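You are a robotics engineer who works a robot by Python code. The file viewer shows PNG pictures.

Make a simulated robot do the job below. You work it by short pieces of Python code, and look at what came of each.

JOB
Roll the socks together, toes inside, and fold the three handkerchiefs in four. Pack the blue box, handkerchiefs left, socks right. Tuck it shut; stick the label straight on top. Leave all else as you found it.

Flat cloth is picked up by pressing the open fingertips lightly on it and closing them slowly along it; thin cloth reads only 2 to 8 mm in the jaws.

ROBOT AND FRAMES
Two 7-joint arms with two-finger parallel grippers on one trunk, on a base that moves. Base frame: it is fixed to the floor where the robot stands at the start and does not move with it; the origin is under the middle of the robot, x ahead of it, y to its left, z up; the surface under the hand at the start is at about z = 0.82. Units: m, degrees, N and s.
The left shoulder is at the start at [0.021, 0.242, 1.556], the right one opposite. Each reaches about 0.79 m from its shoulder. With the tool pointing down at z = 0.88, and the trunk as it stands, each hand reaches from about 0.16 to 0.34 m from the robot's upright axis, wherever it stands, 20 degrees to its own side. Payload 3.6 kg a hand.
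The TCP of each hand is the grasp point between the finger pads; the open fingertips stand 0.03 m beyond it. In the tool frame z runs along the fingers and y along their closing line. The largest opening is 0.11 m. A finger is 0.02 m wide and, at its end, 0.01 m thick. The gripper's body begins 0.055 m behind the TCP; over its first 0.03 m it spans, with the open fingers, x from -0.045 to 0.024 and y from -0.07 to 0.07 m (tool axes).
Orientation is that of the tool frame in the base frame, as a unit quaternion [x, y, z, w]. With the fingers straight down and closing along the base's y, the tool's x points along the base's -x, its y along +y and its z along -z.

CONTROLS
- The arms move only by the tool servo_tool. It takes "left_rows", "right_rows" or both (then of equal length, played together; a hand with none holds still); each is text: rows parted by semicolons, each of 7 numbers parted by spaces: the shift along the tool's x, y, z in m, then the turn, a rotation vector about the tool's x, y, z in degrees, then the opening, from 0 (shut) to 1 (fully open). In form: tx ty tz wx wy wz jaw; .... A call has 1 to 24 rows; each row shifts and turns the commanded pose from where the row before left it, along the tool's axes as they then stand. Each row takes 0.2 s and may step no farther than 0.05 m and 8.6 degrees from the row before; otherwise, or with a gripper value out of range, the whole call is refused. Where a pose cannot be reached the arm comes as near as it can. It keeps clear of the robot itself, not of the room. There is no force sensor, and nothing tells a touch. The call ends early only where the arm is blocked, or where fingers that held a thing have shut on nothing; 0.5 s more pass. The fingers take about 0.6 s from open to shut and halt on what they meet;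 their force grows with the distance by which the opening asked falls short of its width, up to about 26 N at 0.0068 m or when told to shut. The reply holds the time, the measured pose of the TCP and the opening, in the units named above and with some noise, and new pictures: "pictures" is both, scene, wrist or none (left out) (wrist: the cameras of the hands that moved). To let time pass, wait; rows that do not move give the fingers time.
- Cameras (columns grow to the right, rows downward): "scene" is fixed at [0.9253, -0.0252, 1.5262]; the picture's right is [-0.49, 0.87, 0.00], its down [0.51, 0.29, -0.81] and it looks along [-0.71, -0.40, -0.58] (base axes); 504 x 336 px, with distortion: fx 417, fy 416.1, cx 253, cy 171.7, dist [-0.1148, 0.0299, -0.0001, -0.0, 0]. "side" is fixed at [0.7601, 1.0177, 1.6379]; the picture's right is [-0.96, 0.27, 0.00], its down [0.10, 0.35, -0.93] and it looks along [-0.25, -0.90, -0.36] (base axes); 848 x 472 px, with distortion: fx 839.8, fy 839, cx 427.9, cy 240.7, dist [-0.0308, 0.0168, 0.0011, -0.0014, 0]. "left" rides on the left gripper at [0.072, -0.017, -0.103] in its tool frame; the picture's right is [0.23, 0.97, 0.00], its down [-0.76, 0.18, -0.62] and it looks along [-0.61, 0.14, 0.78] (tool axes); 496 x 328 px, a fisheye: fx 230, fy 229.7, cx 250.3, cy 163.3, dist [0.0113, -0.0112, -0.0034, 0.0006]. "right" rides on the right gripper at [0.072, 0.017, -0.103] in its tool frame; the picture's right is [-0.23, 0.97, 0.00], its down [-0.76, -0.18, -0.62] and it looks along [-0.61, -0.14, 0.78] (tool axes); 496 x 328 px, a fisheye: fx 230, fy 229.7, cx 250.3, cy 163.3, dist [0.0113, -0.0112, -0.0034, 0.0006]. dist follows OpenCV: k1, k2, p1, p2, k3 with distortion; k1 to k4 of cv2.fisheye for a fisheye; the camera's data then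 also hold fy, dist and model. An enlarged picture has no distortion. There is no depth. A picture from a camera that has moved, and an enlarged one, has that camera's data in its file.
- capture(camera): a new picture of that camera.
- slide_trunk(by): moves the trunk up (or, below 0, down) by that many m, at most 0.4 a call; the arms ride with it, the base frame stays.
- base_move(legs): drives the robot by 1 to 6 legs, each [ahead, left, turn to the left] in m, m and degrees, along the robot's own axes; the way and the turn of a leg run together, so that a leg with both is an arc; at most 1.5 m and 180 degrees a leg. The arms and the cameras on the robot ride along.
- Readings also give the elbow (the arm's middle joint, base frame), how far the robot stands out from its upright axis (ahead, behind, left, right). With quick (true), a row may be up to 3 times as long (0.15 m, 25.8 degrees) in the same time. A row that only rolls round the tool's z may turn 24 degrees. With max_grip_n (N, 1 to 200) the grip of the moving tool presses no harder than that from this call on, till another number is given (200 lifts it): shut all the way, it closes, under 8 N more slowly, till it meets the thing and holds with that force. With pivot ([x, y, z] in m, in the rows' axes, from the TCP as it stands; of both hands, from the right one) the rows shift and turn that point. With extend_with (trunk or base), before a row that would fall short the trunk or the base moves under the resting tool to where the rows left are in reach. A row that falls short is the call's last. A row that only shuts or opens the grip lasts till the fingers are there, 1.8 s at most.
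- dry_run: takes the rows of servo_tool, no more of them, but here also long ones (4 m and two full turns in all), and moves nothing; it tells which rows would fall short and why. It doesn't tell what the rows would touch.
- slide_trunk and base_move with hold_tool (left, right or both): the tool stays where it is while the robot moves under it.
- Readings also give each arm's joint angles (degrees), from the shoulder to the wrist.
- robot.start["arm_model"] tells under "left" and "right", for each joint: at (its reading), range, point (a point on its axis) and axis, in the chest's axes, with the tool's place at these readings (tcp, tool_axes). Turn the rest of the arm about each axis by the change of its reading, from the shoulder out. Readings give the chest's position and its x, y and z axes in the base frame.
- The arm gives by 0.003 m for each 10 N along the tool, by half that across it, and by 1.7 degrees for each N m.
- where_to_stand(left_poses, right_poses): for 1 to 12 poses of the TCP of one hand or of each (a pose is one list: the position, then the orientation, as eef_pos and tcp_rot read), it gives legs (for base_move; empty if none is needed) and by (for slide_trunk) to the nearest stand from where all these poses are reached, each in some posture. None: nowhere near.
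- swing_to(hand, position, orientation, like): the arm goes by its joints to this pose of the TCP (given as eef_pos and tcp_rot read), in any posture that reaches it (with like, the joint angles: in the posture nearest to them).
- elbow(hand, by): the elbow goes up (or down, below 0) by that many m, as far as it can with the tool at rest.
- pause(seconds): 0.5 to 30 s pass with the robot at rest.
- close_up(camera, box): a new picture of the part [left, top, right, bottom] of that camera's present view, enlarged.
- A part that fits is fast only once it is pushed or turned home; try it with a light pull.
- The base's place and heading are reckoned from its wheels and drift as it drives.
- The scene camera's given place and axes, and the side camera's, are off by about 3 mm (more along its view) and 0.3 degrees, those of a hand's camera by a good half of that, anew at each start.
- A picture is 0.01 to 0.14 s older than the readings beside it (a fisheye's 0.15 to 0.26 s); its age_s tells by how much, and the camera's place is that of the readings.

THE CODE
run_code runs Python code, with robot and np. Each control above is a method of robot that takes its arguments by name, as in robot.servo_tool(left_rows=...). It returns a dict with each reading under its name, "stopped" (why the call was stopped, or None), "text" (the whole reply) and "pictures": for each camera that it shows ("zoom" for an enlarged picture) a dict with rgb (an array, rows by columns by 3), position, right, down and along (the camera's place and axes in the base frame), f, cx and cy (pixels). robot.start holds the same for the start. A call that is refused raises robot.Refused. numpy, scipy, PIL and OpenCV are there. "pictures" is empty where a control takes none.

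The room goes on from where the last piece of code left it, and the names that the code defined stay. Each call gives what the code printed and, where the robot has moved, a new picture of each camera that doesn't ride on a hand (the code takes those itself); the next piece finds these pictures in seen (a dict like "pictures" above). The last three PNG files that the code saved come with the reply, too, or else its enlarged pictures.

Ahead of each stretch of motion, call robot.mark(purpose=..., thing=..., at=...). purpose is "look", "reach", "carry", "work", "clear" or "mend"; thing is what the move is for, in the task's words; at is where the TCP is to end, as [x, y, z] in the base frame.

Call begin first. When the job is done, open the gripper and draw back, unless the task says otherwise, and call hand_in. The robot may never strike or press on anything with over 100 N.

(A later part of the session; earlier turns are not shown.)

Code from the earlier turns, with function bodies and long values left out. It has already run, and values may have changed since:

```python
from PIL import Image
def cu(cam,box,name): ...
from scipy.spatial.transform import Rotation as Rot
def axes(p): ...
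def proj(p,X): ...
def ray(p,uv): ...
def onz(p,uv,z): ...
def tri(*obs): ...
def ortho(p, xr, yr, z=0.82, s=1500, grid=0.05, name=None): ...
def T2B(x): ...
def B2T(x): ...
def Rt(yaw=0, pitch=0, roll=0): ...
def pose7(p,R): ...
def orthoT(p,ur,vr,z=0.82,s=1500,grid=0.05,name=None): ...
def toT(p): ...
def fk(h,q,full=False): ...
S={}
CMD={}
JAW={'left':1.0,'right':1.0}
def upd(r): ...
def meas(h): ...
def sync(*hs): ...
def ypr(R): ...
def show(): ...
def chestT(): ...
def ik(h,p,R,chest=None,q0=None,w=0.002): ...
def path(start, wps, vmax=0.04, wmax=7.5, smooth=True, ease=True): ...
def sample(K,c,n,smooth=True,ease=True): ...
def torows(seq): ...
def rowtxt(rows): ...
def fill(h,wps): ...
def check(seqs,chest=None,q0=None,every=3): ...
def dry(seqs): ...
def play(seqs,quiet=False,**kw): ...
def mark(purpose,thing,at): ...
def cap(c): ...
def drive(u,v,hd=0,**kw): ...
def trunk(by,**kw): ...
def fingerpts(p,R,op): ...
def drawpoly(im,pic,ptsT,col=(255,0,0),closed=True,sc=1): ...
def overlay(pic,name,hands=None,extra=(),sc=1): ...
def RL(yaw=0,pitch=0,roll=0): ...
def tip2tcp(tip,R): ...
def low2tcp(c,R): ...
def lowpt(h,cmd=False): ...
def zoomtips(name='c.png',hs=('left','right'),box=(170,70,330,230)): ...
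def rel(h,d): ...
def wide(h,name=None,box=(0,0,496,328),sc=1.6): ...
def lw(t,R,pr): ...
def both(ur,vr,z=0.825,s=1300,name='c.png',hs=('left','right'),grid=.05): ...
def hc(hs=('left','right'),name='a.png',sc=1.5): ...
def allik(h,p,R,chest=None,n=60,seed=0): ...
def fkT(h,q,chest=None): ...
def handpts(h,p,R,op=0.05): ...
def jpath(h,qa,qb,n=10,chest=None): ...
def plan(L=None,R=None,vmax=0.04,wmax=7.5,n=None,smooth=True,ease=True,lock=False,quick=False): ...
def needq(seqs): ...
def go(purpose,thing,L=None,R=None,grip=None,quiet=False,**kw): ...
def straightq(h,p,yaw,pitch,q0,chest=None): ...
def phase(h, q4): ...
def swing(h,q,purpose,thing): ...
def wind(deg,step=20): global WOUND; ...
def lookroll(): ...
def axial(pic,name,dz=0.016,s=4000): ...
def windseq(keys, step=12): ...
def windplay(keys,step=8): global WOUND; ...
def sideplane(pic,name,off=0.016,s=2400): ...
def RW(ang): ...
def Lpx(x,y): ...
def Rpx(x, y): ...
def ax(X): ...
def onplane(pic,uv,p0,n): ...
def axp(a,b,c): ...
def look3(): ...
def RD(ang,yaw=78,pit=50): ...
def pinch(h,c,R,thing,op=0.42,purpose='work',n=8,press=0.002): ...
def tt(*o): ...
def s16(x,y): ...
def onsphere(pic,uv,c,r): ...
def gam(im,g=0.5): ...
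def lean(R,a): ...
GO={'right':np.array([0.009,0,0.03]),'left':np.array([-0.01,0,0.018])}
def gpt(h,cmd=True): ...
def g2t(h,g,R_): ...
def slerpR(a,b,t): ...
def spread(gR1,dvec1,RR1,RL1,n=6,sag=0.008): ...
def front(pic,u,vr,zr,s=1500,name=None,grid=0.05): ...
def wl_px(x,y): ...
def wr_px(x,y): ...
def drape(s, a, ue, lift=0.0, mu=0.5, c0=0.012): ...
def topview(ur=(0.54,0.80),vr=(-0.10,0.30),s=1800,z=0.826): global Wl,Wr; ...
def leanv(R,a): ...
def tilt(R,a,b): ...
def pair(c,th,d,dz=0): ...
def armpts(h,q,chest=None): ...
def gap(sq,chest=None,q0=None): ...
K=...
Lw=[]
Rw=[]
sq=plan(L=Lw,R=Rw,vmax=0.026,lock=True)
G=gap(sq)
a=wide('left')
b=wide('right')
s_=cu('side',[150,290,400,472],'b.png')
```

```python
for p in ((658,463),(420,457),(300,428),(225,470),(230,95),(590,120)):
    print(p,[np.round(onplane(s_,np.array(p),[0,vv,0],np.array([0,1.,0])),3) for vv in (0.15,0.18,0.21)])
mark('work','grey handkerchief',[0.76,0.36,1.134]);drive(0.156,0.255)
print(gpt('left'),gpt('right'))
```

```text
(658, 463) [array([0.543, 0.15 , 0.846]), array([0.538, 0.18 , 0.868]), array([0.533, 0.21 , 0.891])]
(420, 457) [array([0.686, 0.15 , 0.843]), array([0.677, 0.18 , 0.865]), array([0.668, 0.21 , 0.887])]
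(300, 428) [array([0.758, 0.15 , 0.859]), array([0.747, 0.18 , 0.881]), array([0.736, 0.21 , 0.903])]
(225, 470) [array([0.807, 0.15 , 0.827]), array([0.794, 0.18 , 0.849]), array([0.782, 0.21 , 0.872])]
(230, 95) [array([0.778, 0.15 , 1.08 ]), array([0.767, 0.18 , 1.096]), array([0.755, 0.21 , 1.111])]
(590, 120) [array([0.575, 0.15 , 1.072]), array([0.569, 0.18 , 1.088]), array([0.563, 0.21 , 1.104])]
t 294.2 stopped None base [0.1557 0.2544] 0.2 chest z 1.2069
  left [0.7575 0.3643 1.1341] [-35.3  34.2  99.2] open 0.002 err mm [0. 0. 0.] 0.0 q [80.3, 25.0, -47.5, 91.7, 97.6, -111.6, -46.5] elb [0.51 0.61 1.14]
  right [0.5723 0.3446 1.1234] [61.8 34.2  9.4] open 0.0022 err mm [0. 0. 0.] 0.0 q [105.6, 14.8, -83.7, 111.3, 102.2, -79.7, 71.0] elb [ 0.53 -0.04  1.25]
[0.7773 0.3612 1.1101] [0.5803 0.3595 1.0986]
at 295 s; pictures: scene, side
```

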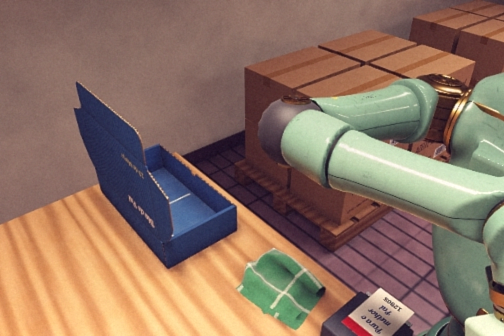

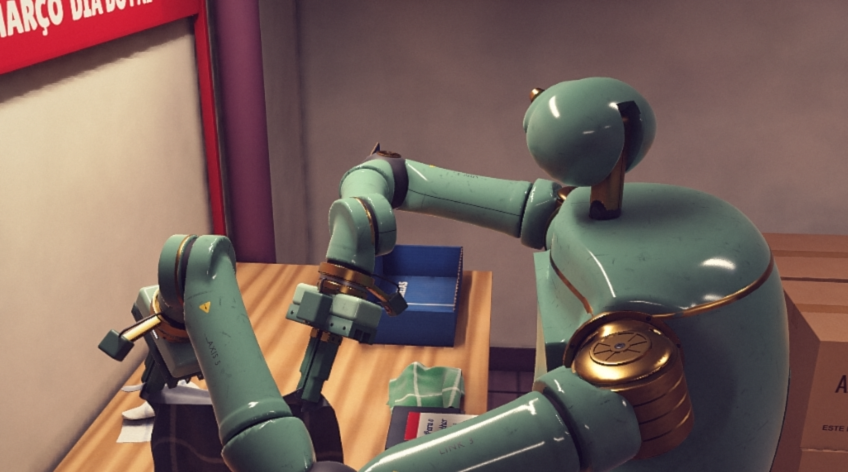

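```python
sL,sR=0.252,0.242;ve=0.357
Lw=[];Rw=[]
for t,aa in zip([0.1,0.3,0.55,0.8,1.0],[0.0,0.02,0.045,0.07,0.092]):
    dl=drape(sL,aa,ve,0.004);dr=drape(sR,aa,ve,0.004)
    if aa==0: dl[0]-=0.018;dr[0]-=0.018
    Ra=tilt(Rt(-135),28+2*t,-20);Rb=tilt(RL(-128),16-4*t,30-10*t)
    Lw.append((g2t('left',[0.7773+0.008*t,dl[0],dl[1]],Ra),Ra));Rw.append((g2t('right',[0.5793+0.008*t,dr[0],dr[1]],Rb),Rb));print(dl,dr)
sq=plan(L=Lw,R=Rw,vmax=0.02,lock=True);print(len(sq['left']));qq=check(sq,every=7);G=gap(sq)
assert G.min()>0.035
go('work','grey handkerchief',L=Lw,R=Rw,vmax=0.02,lock=True)
Wl=wide('left',box=(60,0,436,260));Wr=wide('right',box=(60,0,436,260))
Image.fromarray(np.hstack([orthoT(W,(0.50,0.87),(0.12,0.42),z=0.825,s=2200,grid=0.02) for W in(Wl,Wr)])).save('b.png')
Image.fromarray(np.hstack([gam(Wl['rgb'][::-1,::-1],.75),gam(Wr['rgb'][::-1,::-1],.75)])).resize((1400,700),Image.LANCZOS).save('a.png')
```

```text
[0.339 1.082] [0.339 1.072]
[0.2699 1.037 ] [0.2708 1.0271]
[0.226  1.0014] [0.2277 0.9915]
[0.19  0.967] [0.1926 0.9573]
[0.1641 0.9382] [0.1676 0.9288]
16
left 0 [0.757 0.364 1.134] [  80.   25.  -47.   92.   98. -111.  -47.] 0.0 [0.51 0.61 1.14]
left 7 [0.76  0.27  1.058] [  74.   13.  -53.   87.   80. -102.  -47.] 0.0 [0.51 0.54 1.1 ]
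left 14 [0.764 0.173 0.969] [ 69.  -1. -60.  70.  61. -85. -51.] 0.0 [0.5  0.47 1.07]
left 15 [0.765 0.167 0.961] [ 68.  -3. -61.  68.  60. -83. -52.] 0.0 [0.5  0.46 1.07]
left worst 0.0002
right 0 [0.572 0.345 1.123] [106.  15. -84. 111. 102. -80.  71.] 0.0 [ 0.53 -0.04  1.25]
right 7 [0.574 0.254 1.05 ] [ 97.  31. -88. 122.  96. -78.  65.] 0.0 [ 0.51 -0.12  1.2 ]
right 14 [0.581 0.163 0.963] [ 88.  44. -93. 124.  91. -75.  52.] 0.0 [ 0.47 -0.18  1.16]
right 15 [0.581 0.157 0.956] [ 87.  45. -93. 124.  90. -75.  51.] 0.0002 [ 0.46 -0.18  1.16]
right worst 0.0002
gaps arm-arm, arm-hand, hand-hand [0.069 0.06  0.062] [15 15 15]
t 301.6 stopped None base [0.1557 0.2541] 0.2 chest z 1.207
  left [0.7645 0.168  0.9611] [-34.   36.  101.3] open 0.002 err mm [ 0.   0.7 -0.3] 0.2 q [69.0, -2.2, -61.8, 68.3, 60.7, -83.2, -51.9] elb [0.5  0.46 1.07]
  right [0.5818 0.1585 0.9561] [58.9 23.3  6.6] open 0.0022 err mm [ 0.6  1.1 -0.3] 0.3 q [87.6, 44.5, -93.5, 123.5, 90.2, -74.9, 51.1] elb [ 0.46 -0.18  1.16]
at 302 s; pictures: scene, side, b.png, a.png
```

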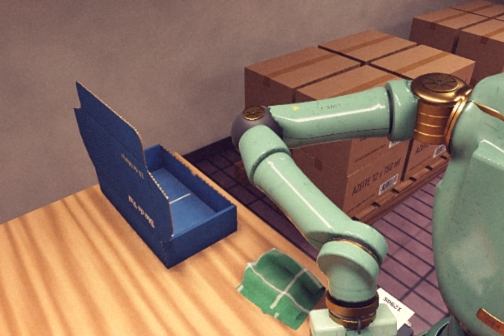

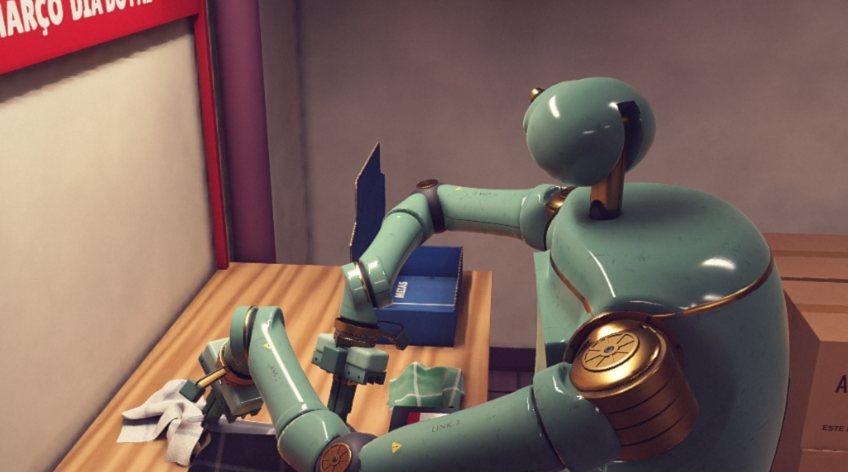

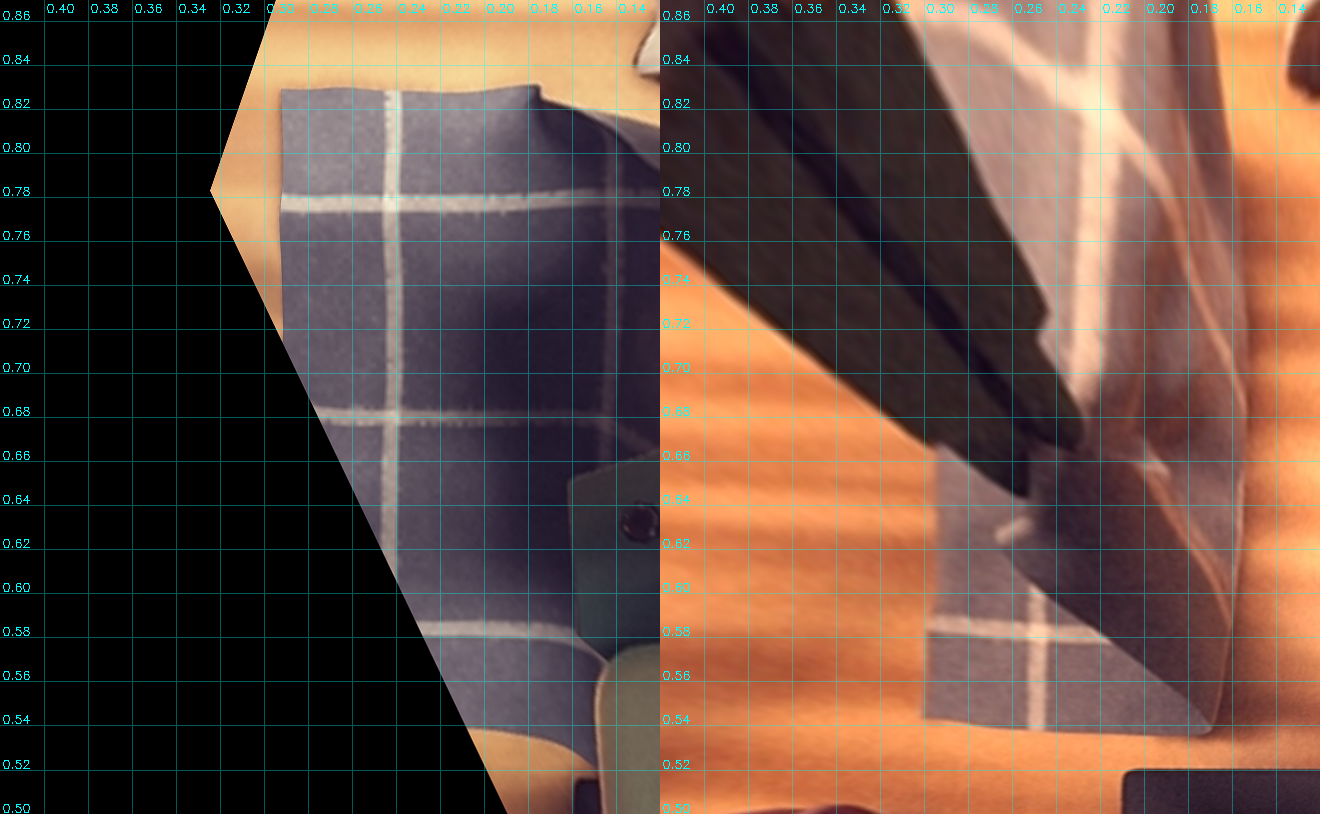

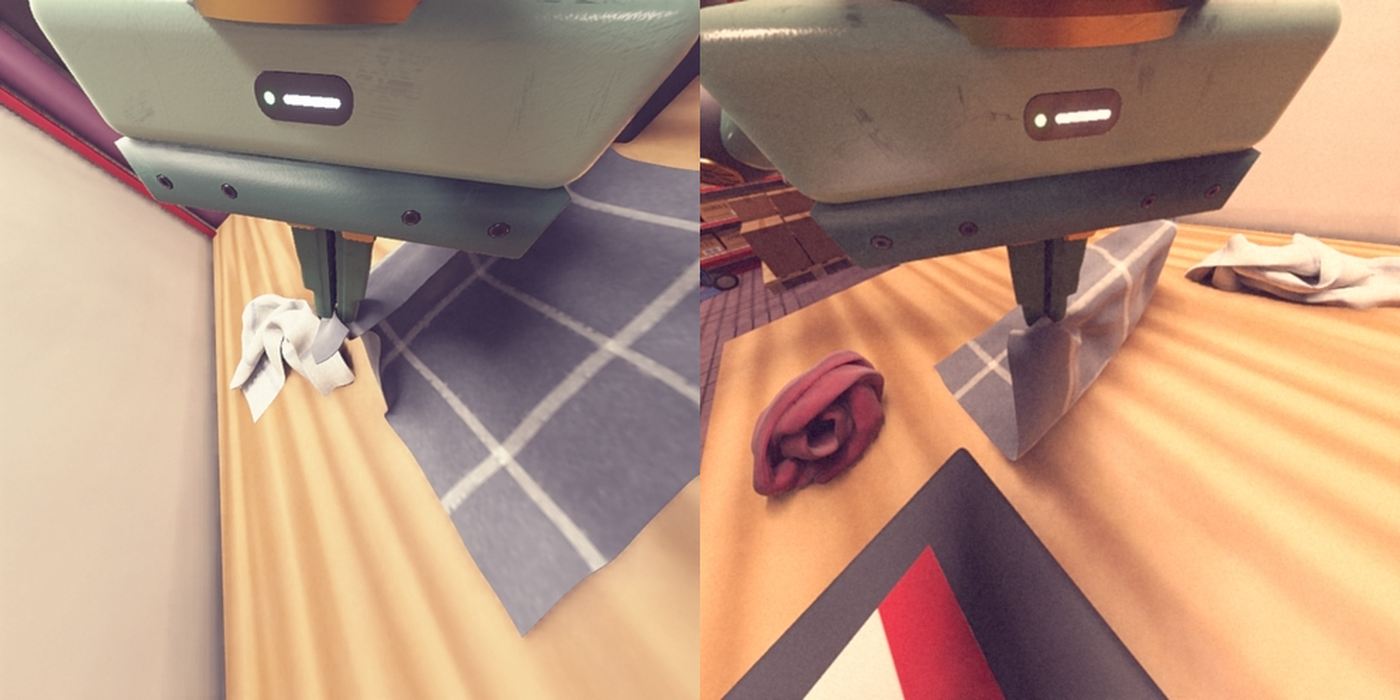

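```python
Lw=[];Rw=[]
for t,(v,z) in zip([0.25,0.55,0.85,1.0],[(0.188,0.926),(0.224,0.898),(0.247,0.870),(0.253,0.860)]):
    Ra=tilt(Rt(-135),30+3*t,-20+24*t);Rb=tilt(RL(-128),12,20+16*t)
    Lw.append((g2t('left',[0.786+0.001*t,v,z+0.004],Ra),Ra));Rw.append((g2t('right',[0.587-0.001*t,v+0.006,z-0.002],Rb),Rb))
sq=plan(L=Lw,R=Rw,vmax=0.018,lock=True);print(len(sq['left']));qq=check(sq,every=7);G=gap(sq)
P=np.vstack([handpts('right',p,R_,0) for p,R_,j in sq['right']]);m=(P[:,0]<0.545)&(P[:,1]<0.18);print('over dispenser',P[m][:,2].min())
assert G.min()>0.02 and P[m][:,2].min()>0.905
go('work','grey handkerchief',L=Lw,R=Rw,vmax=0.018,lock=True)
Wl=wide('left',box=(60,0,436,260));Wr=wide('right',box=(60,0,436,260))
Image.fromarray(np.hstack([orthoT(W,(0.50,0.87),(0.10,0.36),z=0.827,s=2200,grid=0.02) for W in(Wl,Wr)])).save('b.png')
Image.fromarray(np.hstack([gam(Wl['rgb'][::-1,::-1],.75),gam(Wr['rgb'][::-1,::-1],.75)])).resize((1400,700),Image.LANCZOS).save('a.png')
```

```text
9
left 0 [0.765 0.167 0.961] [ 69.  -2. -62.  68.  60. -83. -52.] 0.0 [0.5  0.46 1.07]
left 7 [0.765 0.242 0.893] [ 66.   0. -70.  67.  53. -94. -45.] 0.0 [0.5  0.47 1.05]
left 8 [0.765 0.245 0.885] [ 66.  -0. -71.  65.  52. -95. -45.] 0.0 [0.5  0.47 1.05]
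left worst 0.0002
right 0 [0.581 0.157 0.956] [ 87.  45. -94. 124.  90. -75.  51.] 0.0 [ 0.46 -0.18  1.16]
right 7 [0.58  0.238 0.889] [ 72.  36. -92. 114.  72. -56.  46.] 0.0 [ 0.47 -0.14  1.09]
right 8 [0.58  0.241 0.882] [ 70.  36. -91. 113.  70. -53.  44.] 0.0 [ 0.46 -0.14  1.08]
right worst 0.0002
gaps arm-arm, arm-hand, hand-hand [0.04  0.04  0.051] [8 8 8]
over dispenser 0.8948567984921068
Traceback (most recent call last):
  File "code127", line 7, in <module>
    assert G.min()>0.02 and P[m][:,2].min()>0.905
           ^^^^^^^^^^^^^^^^^^^^^^^^^^^^^^^^^^^^^^
AssertionError
at 302 s; pictures: none, as the robot has not moved
```

```python
Lw=[];Rw=[]
for t,(v,z) in zip([0.25,0.55,0.85,1.0],[(0.188,0.926),(0.224,0.898),(0.247,0.870),(0.253,0.860)]):
    Ra=tilt(Rt(-135),30,-20+18*t);Rb=tilt(RL(-128),12-5*t,20+3*t)
    Lw.append((g2t('left',[0.786+0.001*t,v,z+0.004],Ra),Ra));Rw.append((g2t('right',[0.587-0.001*t,v+0.006,z-0.002],Rb),Rb))
sq=plan(L=Lw,R=Rw,vmax=0.018,lock=True);print(len(sq['left']));qq=check(sq,every=0);G=gap(sq)
P=np.vstack([handpts('right',p,R_,0) for p,R_,j in sq['right']]);m=(P[:,0]<0.545)&(P[:,1]<0.18);print('over dispenser',P[m][:,2].min())
assert G.min()>0.02 and P[m][:,2].min()>0.91
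go('work','grey handkerchief',L=Lw,R=Rw,vmax=0.018,lock=True)
Wl=wide('left',box=(60,0,436,260));Wr=wide('right',box=(60,0,436,260))
Image.fromarray(np.hstack([orthoT(W,(0.50,0.87),(0.10,0.36),z=0.827,s=2200,grid=0.02) for W in(Wl,Wr)])).save('b.png')
Image.fromarray(np.hstack([gam(Wl['rgb'][::-1,::-1],.75),gam(Wr['rgb'][::-1,::-1],.75)])).resize((1400,700),Image.LANCZOS).save('a.png')
```

```text
9
left worst 0.0002
right worst 0.0002
gaps arm-arm, arm-hand, hand-hand [0.028 0.032 0.046] [8 8 8]
over dispenser 0.9300481770151805
t 303.8 stopped None base [0.1557 0.2541] 0.2 chest z 1.207
  left [0.7662 0.2485 0.8875] [ -3.6  30.1 131.5] open 0.002 err mm [-0.2  0.9  0.5] 0.2 q [65.5, 2.4, -67.9, 67.6, 55.4, -91.2, -48.9] elb [0.49 0.48 1.05]
  right [0.5839 0.248  0.8861] [72.1 24.1 20.3] open 0.0022 err mm [1.5 0.7 0.7] 0.4 q [78.4, 27.7, -95.0, 108.5, 83.4, -69.2, 51.8] elb [ 0.5  -0.1   1.11]
at 304 s; pictures: scene, side, b.png, a.png
```

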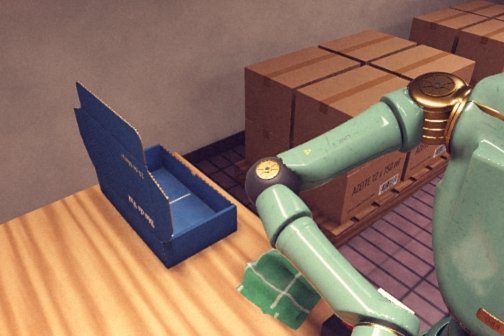

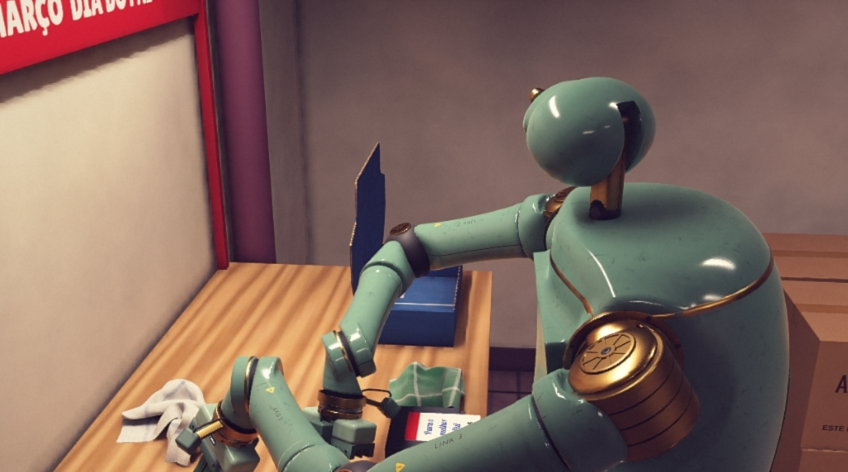

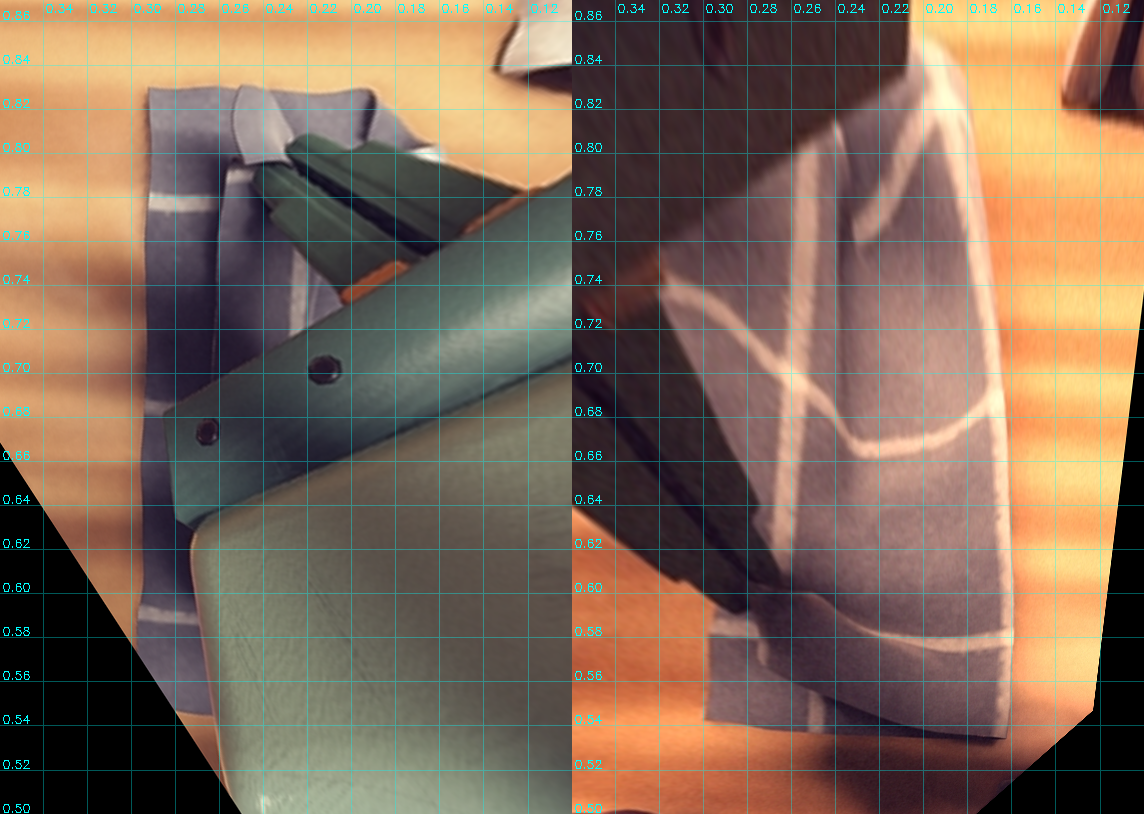

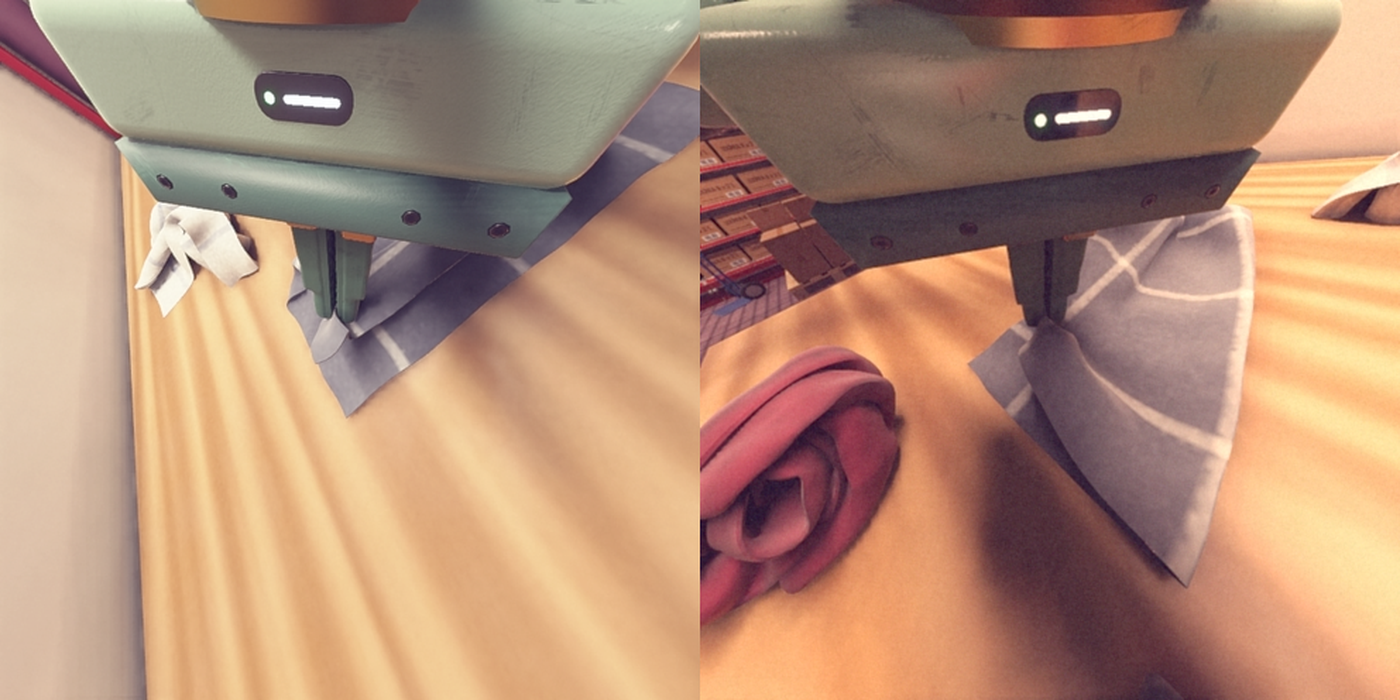

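```python
go('clear','grey handkerchief',L=[(None,None,0.45),(rel('left',[0,0.001,0.006]),None,0.45),(rel('left',[-0.006,0.02,0.045]),tilt(Rt(-130),24,-8),0.5)],
   R=[(None,None,0.45),(rel('right',[0,-0.001,0.006]),None,0.45),(rel('right',[0.006,-0.02,0.045]),tilt(RL(-120),7,23),0.5)],n=5,ease=False,lock=True)
Wl=wide('left',box=(60,0,436,260));Wr=wide('right',box=(60,0,436,260))
Image.fromarray(np.hstack([orthoT(W,(0.50,0.87),(0.10,0.36),z=0.827,s=2200,grid=0.02) for W in(Wl,Wr)])).save('b.png')
Image.fromarray(np.hstack([gam(Wl['rgb'][::-1,::-1],.75),gam(Wr['rgb'][::-1,::-1],.75)])).resize((1400,700),Image.LANCZOS).save('a.png')
```

```text
t 305.2 stopped None base [0.1557 0.2541] 0.2 chest z 1.207
  left [0.7607 0.269  0.9325] [-18.2  25.6 112.1] open 0.0546 err mm [0.2 1.4 0.5] 0.4 q [66.7, 7.4, -60.3, 74.8, 68.3, -98.8, -45.9] elb [0.5  0.51 1.06]
  right [0.5884 0.2284 0.9306] [73.1 23.9 12.9] open 0.0553 err mm [-0.1  1.1  0.2] 0.2 q [83.9, 31.9, -93.2, 112.6, 91.3, -72.1, 42.9] elb [ 0.5  -0.12  1.14]
at 305 s; pictures: scene, side, b.png, a.png
```

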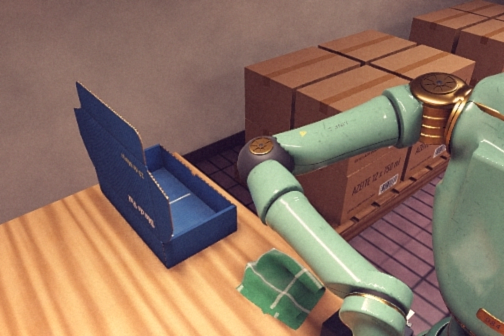

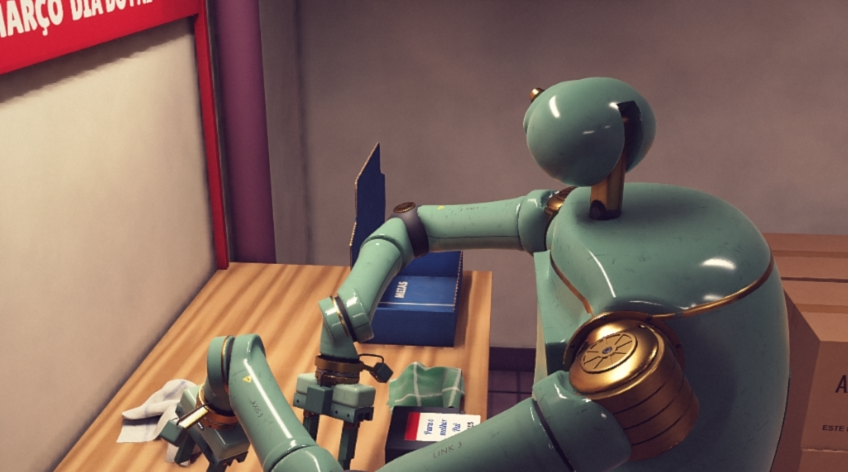

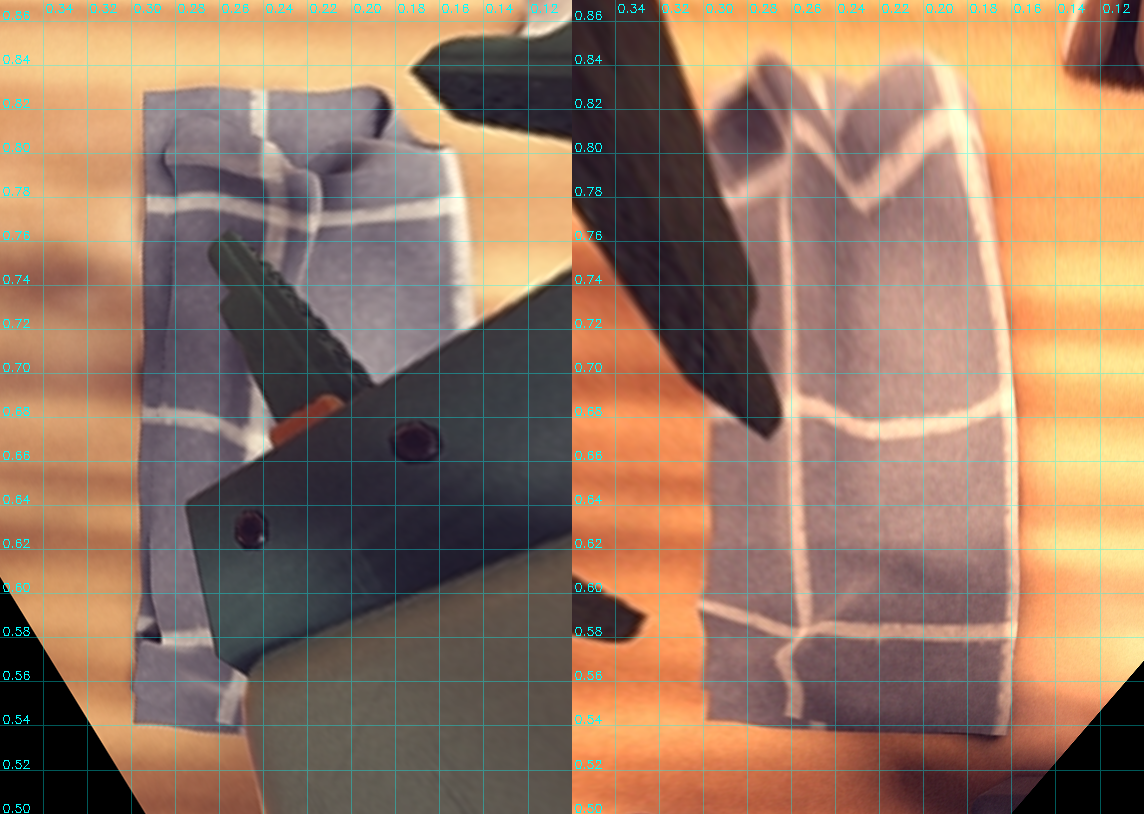

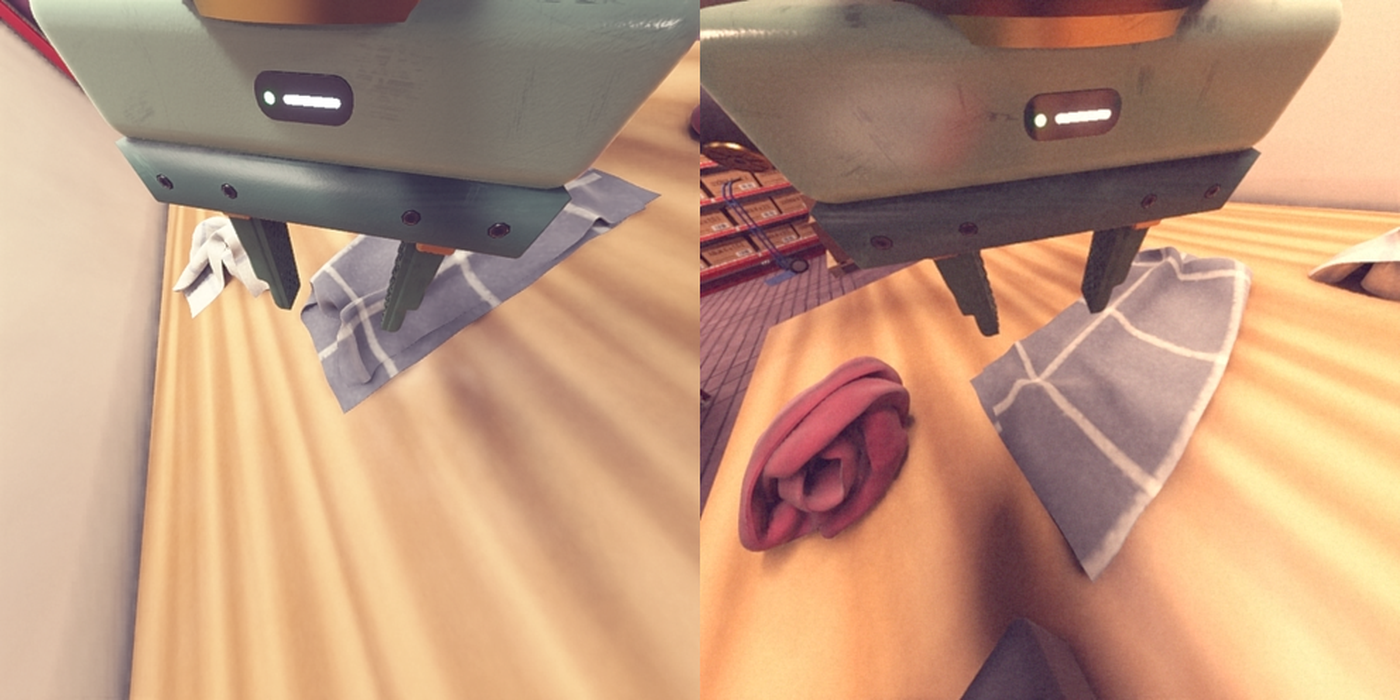

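```python
GO['left']=np.array([0.009,0,0.03]);GO['right']=np.array([0.009,0,0.03])
RLp=Rt(-91,12);RRp=Rt(89,12);cl=np.array([0.681,0.284,0.8275]);cr=np.array([0.682,0.166,0.8275])
Ra=slerpR(CMD['left'][1],RLp,0.55);Rb=slerpR(CMD['right'][1],RRp,0.55)
Lw=[(g2t('left',[0.725,0.30,0.895],Ra),Ra,0.55),(g2t('left',cl+[0.003,0.003,0.035],RLp),RLp,0.56),(g2t('left',cl+[0,0,0.01],RLp),RLp,0.56),(g2t('left',cl,RLp),RLp,0.56)]
Rw=[(g2t('right',[0.64,0.18,0.895],Rb),Rb,0.55),(g2t('right',cr+[-0.003,-0.002,0.035],RRp),RRp,0.56),(g2t('right',cr+[0,0,0.01],RRp),RRp,0.56),(g2t('right',cr,RRp),RRp,0.56)]
sq=plan(L=Lw,R=Rw,vmax=0.025,lock=True);print(len(sq['left']));qq=check(sq,every=0);G=gap(sq)
assert G.min()>0.02
go('reach','grey handkerchief',L=Lw,R=Rw,vmax=0.025,lock=True)
print(gpt('left',False),gpt('right',False))
def look2(ur,vr,z=0.827,s=2200,box=(60,0,436,260)):
    global Wl,Wr
    Wl=wide('left',box=box);Wr=wide('right',box=box)
    Image.fromarray(np.hstack([orthoT(W,ur,vr,z=z,s=s,grid=0.02) for W in(Wl,Wr)])).save('b.png')
    Image.fromarray(np.hstack([gam(Wl['rgb'][::-1,::-1],.75),gam(Wr['rgb'][::-1,::-1],.75)])).resize((1400,700),Image.LANCZOS).save('a.png')
look2((0.52,0.85),(0.12,0.33))
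```

```text
10
left worst 0.0
right worst 0.0
gaps arm-arm, arm-hand, hand-hand [0.067 0.064 0.046] [9 0 9]
t 307.5 stopped None base [0.1557 0.2541] 0.2 chest z 1.207
  left [0.6818 0.2825 0.8584] [-90.6  12.    0.4] open 0.0606 err mm [ 0.8  1.1 -0.3] 0.1 q [58.3, 9.1, -56.2, 73.4, 88.4, -109.5, -6.7] elb [0.48 0.52 1.02]
  right [0.6824 0.1693 0.8587] [88.7 12.1 -0.5] open 0.0613 err mm [ 0.4  0.8 -0. ] 0.2 q [79.4, 25.0, -91.9, 80.1, 104.9, -80.2, -11.3] elb [ 0.51 -0.09  1.11]
[0.6819 0.2851 0.8272] [0.6825 0.1668 0.8275]
at 307 s; pictures: scene, side, b.png, a.png
```

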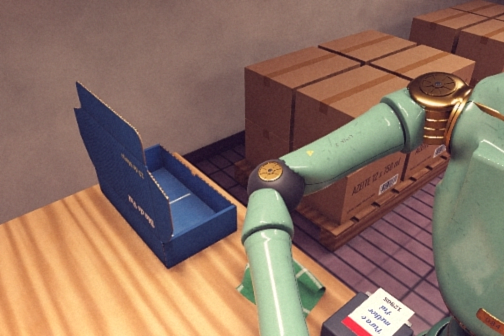

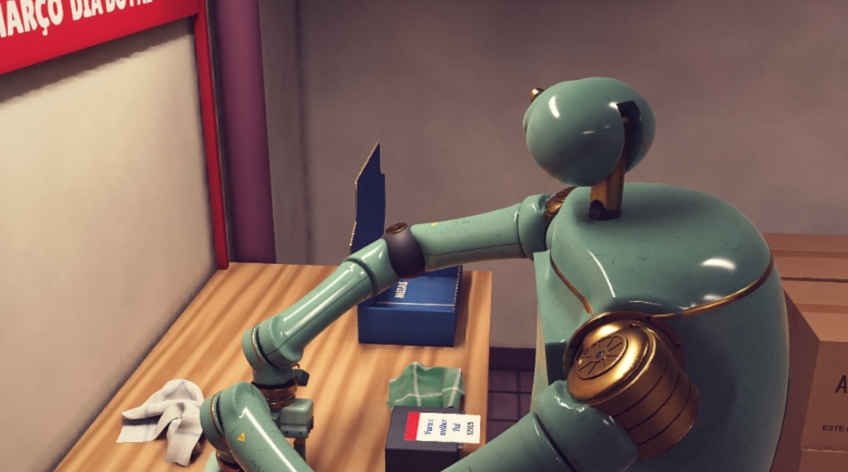

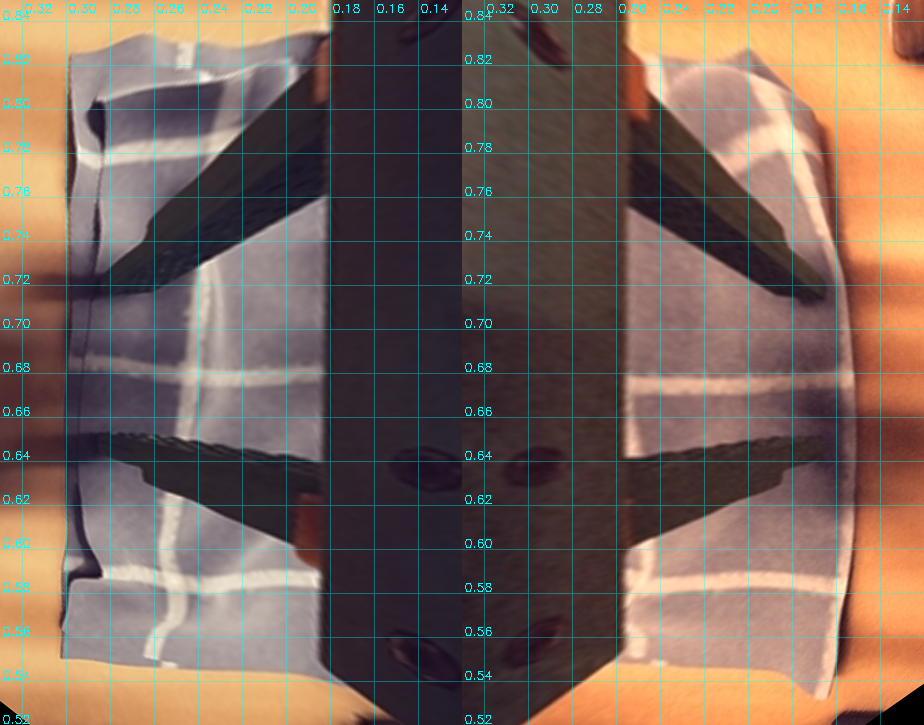

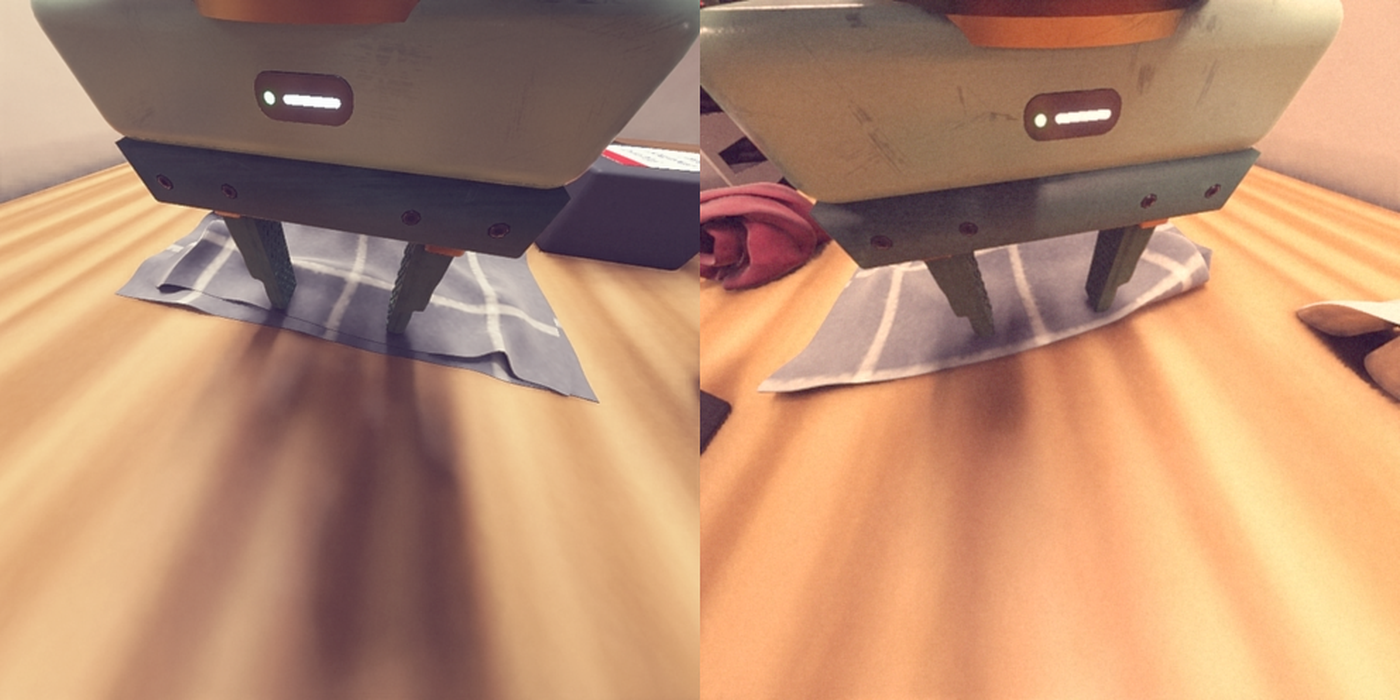

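```python
go('reach','grey handkerchief',L=[(rel('left',[0,-0.001,0.004]),None),(rel('left',[-0.0005,-0.003,0.003]),None),(rel('left',[-0.0005,-0.003,-0.0035]),None)],
   R=[(rel('right',[-0.001,0,0.007]),None),(rel('right',[-0.0055,0,0.006]),None),(rel('right',[-0.0055,0,-0.0035]),None)],n=4,ease=False,lock=True,quiet=True)
dl=meas('left')[0][2]-CMD['left'][0][2];dr=meas('right')[0][2]-CMD['right'][0][2];print(dl,dr,gpt('left',False),gpt('right',False))
f=lambda d:(0.0028-d if d>0.0005 else 0.003)
go('work','grey handkerchief',L=[(rel('left',[0,0,-f(dl)]),None,0.54),(None,None,0.36),(None,None,0.18),(None,None,0.0)],R=[(rel('right',[0,0,-f(dr)]),None,0.54),(None,None,0.36),(None,None,0.18),(None,None,0.0)],n=10,ease=False)
look2((0.52,0.85),(0.12,0.33),box=(120,30,380,220))
```

```text
0.0011843667606258323 0.0008843667606257544 [0.681  0.2819 0.8252] [0.6772 0.1668 0.8249]
t 313.7 stopped None base [0.1557 0.2541] 0.2 chest z 1.2068
  left [0.6811 0.2791 0.8565] [-90.2  12.4   0.5] open 0.0044 err mm [0.7 0.7 2.9] 0.5 q [58.2, 8.6, -56.3, 72.8, 87.8, -108.7, -6.9] elb [0.48 0.52 1.02]
  right [0.6772 0.1699 0.856 ] [87.8 11.9 -1.3] open 0.0085 err mm [0.7 1.3 2.7] 0.3 q [79.0, 25.4, -92.1, 81.3, 103.8, -79.8, -10.3] elb [ 0.5  -0.09  1.11]
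at 314 s; pictures: scene, side, b.png, a.png
```

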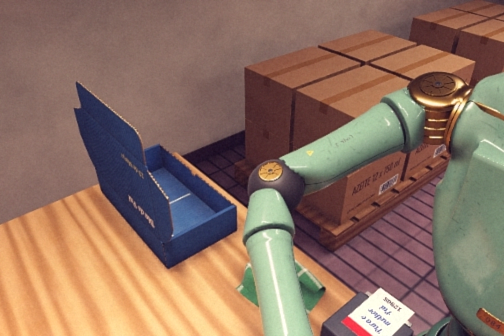

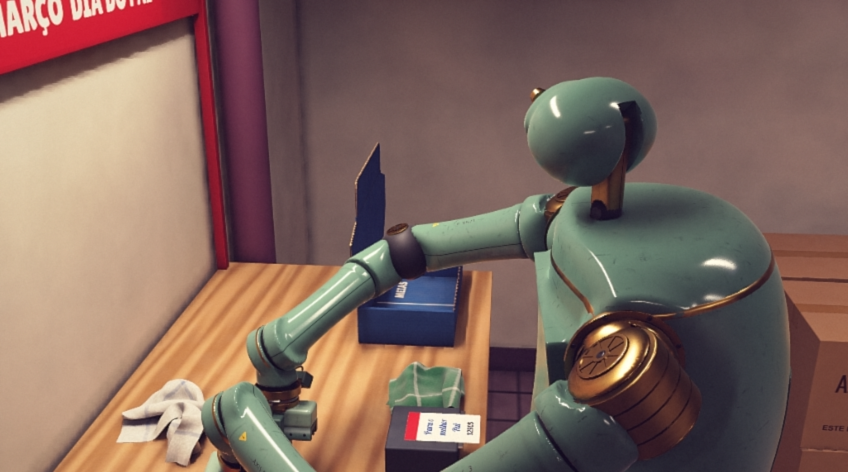

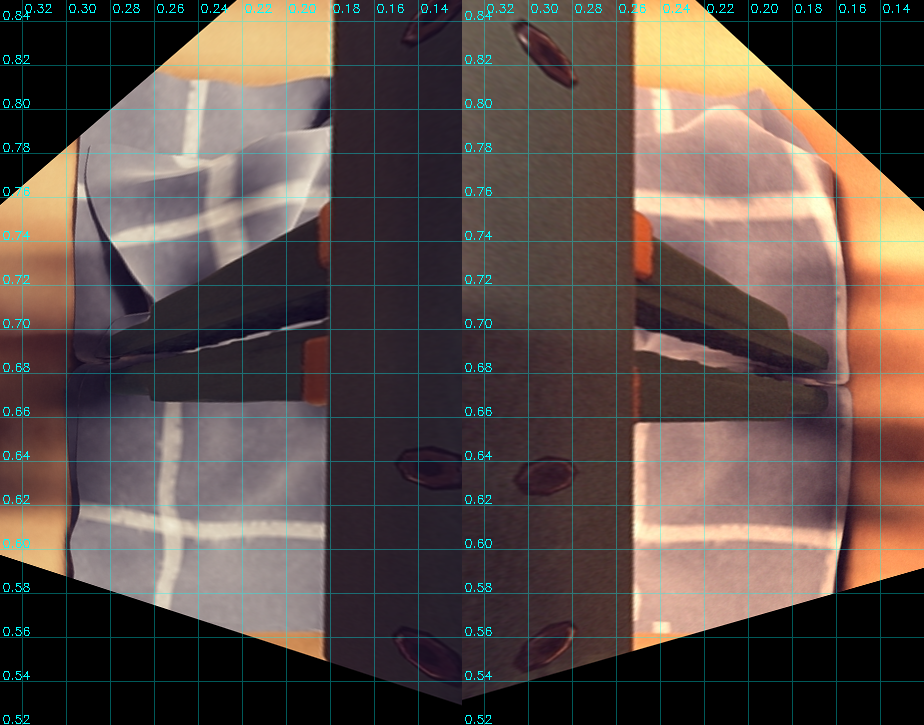

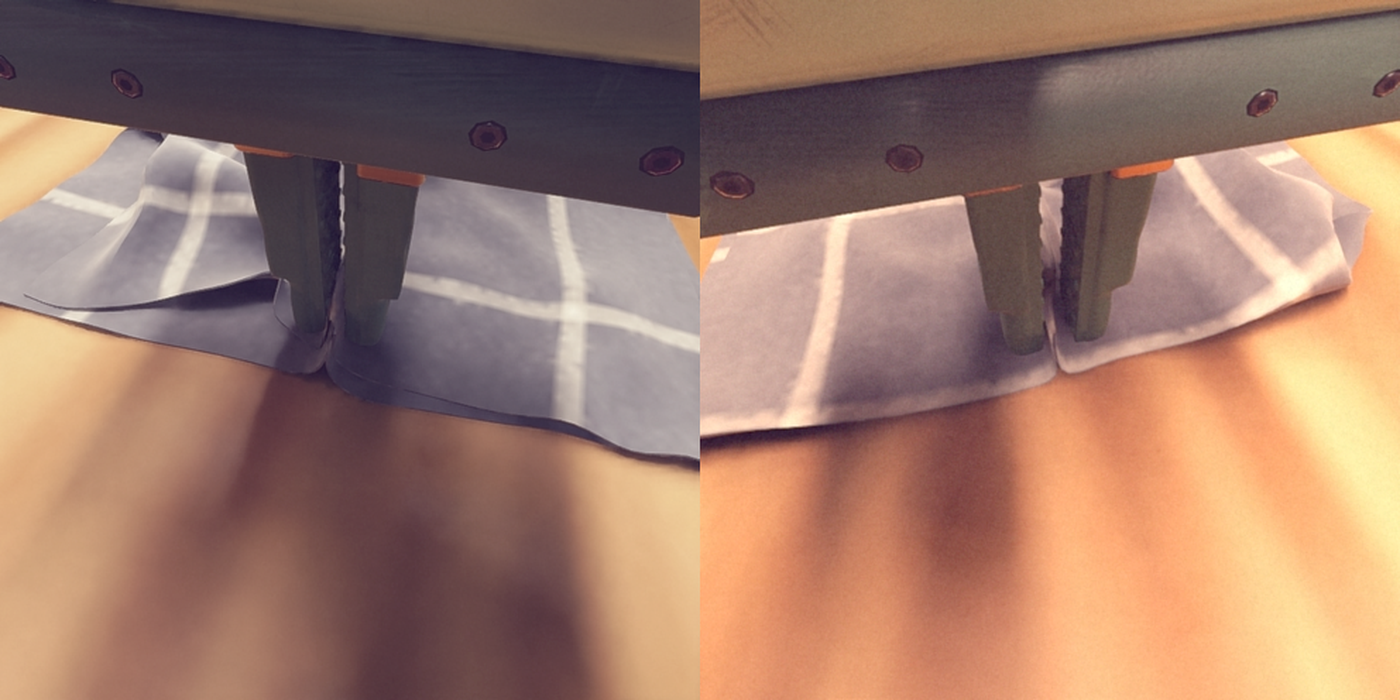

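```python
gl=gpt('left');gr=gpt('right');print(gl,gr)
Lw=[];Rw=[]
for dz,du,a_,sp in ((0.03,0,0,0),(0.09,0.003,4,0.001),(0.135,0.01,10,0.002),(0.15,0.02,14,0.002)):
    Ra=lean(RLp,a_);Rb=lean(RRp,a_)
    Lw.append((g2t('left',[gl[0]+du,gl[1]+sp,gl[2]+dz],Ra),Ra));Rw.append((g2t('right',[gr[0]+du,gr[1],gr[2]+dz],Rb),Rb))
go('work','grey handkerchief',L=Lw,R=Rw,vmax=0.02,lock=True)
look2((0.52,0.85),(0.12,0.33),box=(120,0,380,220))
s_=cu('side',[170,330,370,472],'c.png')
```

```text
[0.6805 0.281  0.8224] [0.6765 0.166  0.8221]
t 316.1 stopped None base [0.1557 0.2541] 0.2 chest z 1.2075
  left [0.6939 0.2809 1.0033] [-41.3  18.3  51.1] open 0.003 err mm [1.  0.4 0.6] 0.2 q [69.6, 13.1, -55.5, 91.3, 95.4, -121.2, 10.3] elb [0.5  0.55 1.07]
  right [0.6893 0.1693 1.0031] [ 41.   18.8 -49.4] open 0.003 err mm [0.3 0.7 0.7] 0.3 q [94.5, 31.9, -90.0, 99.0, 103.6, -85.7, 3.2] elb [ 0.5  -0.13  1.19]
at 317 s; pictures: scene, side, b.png, a.png, c.png
```

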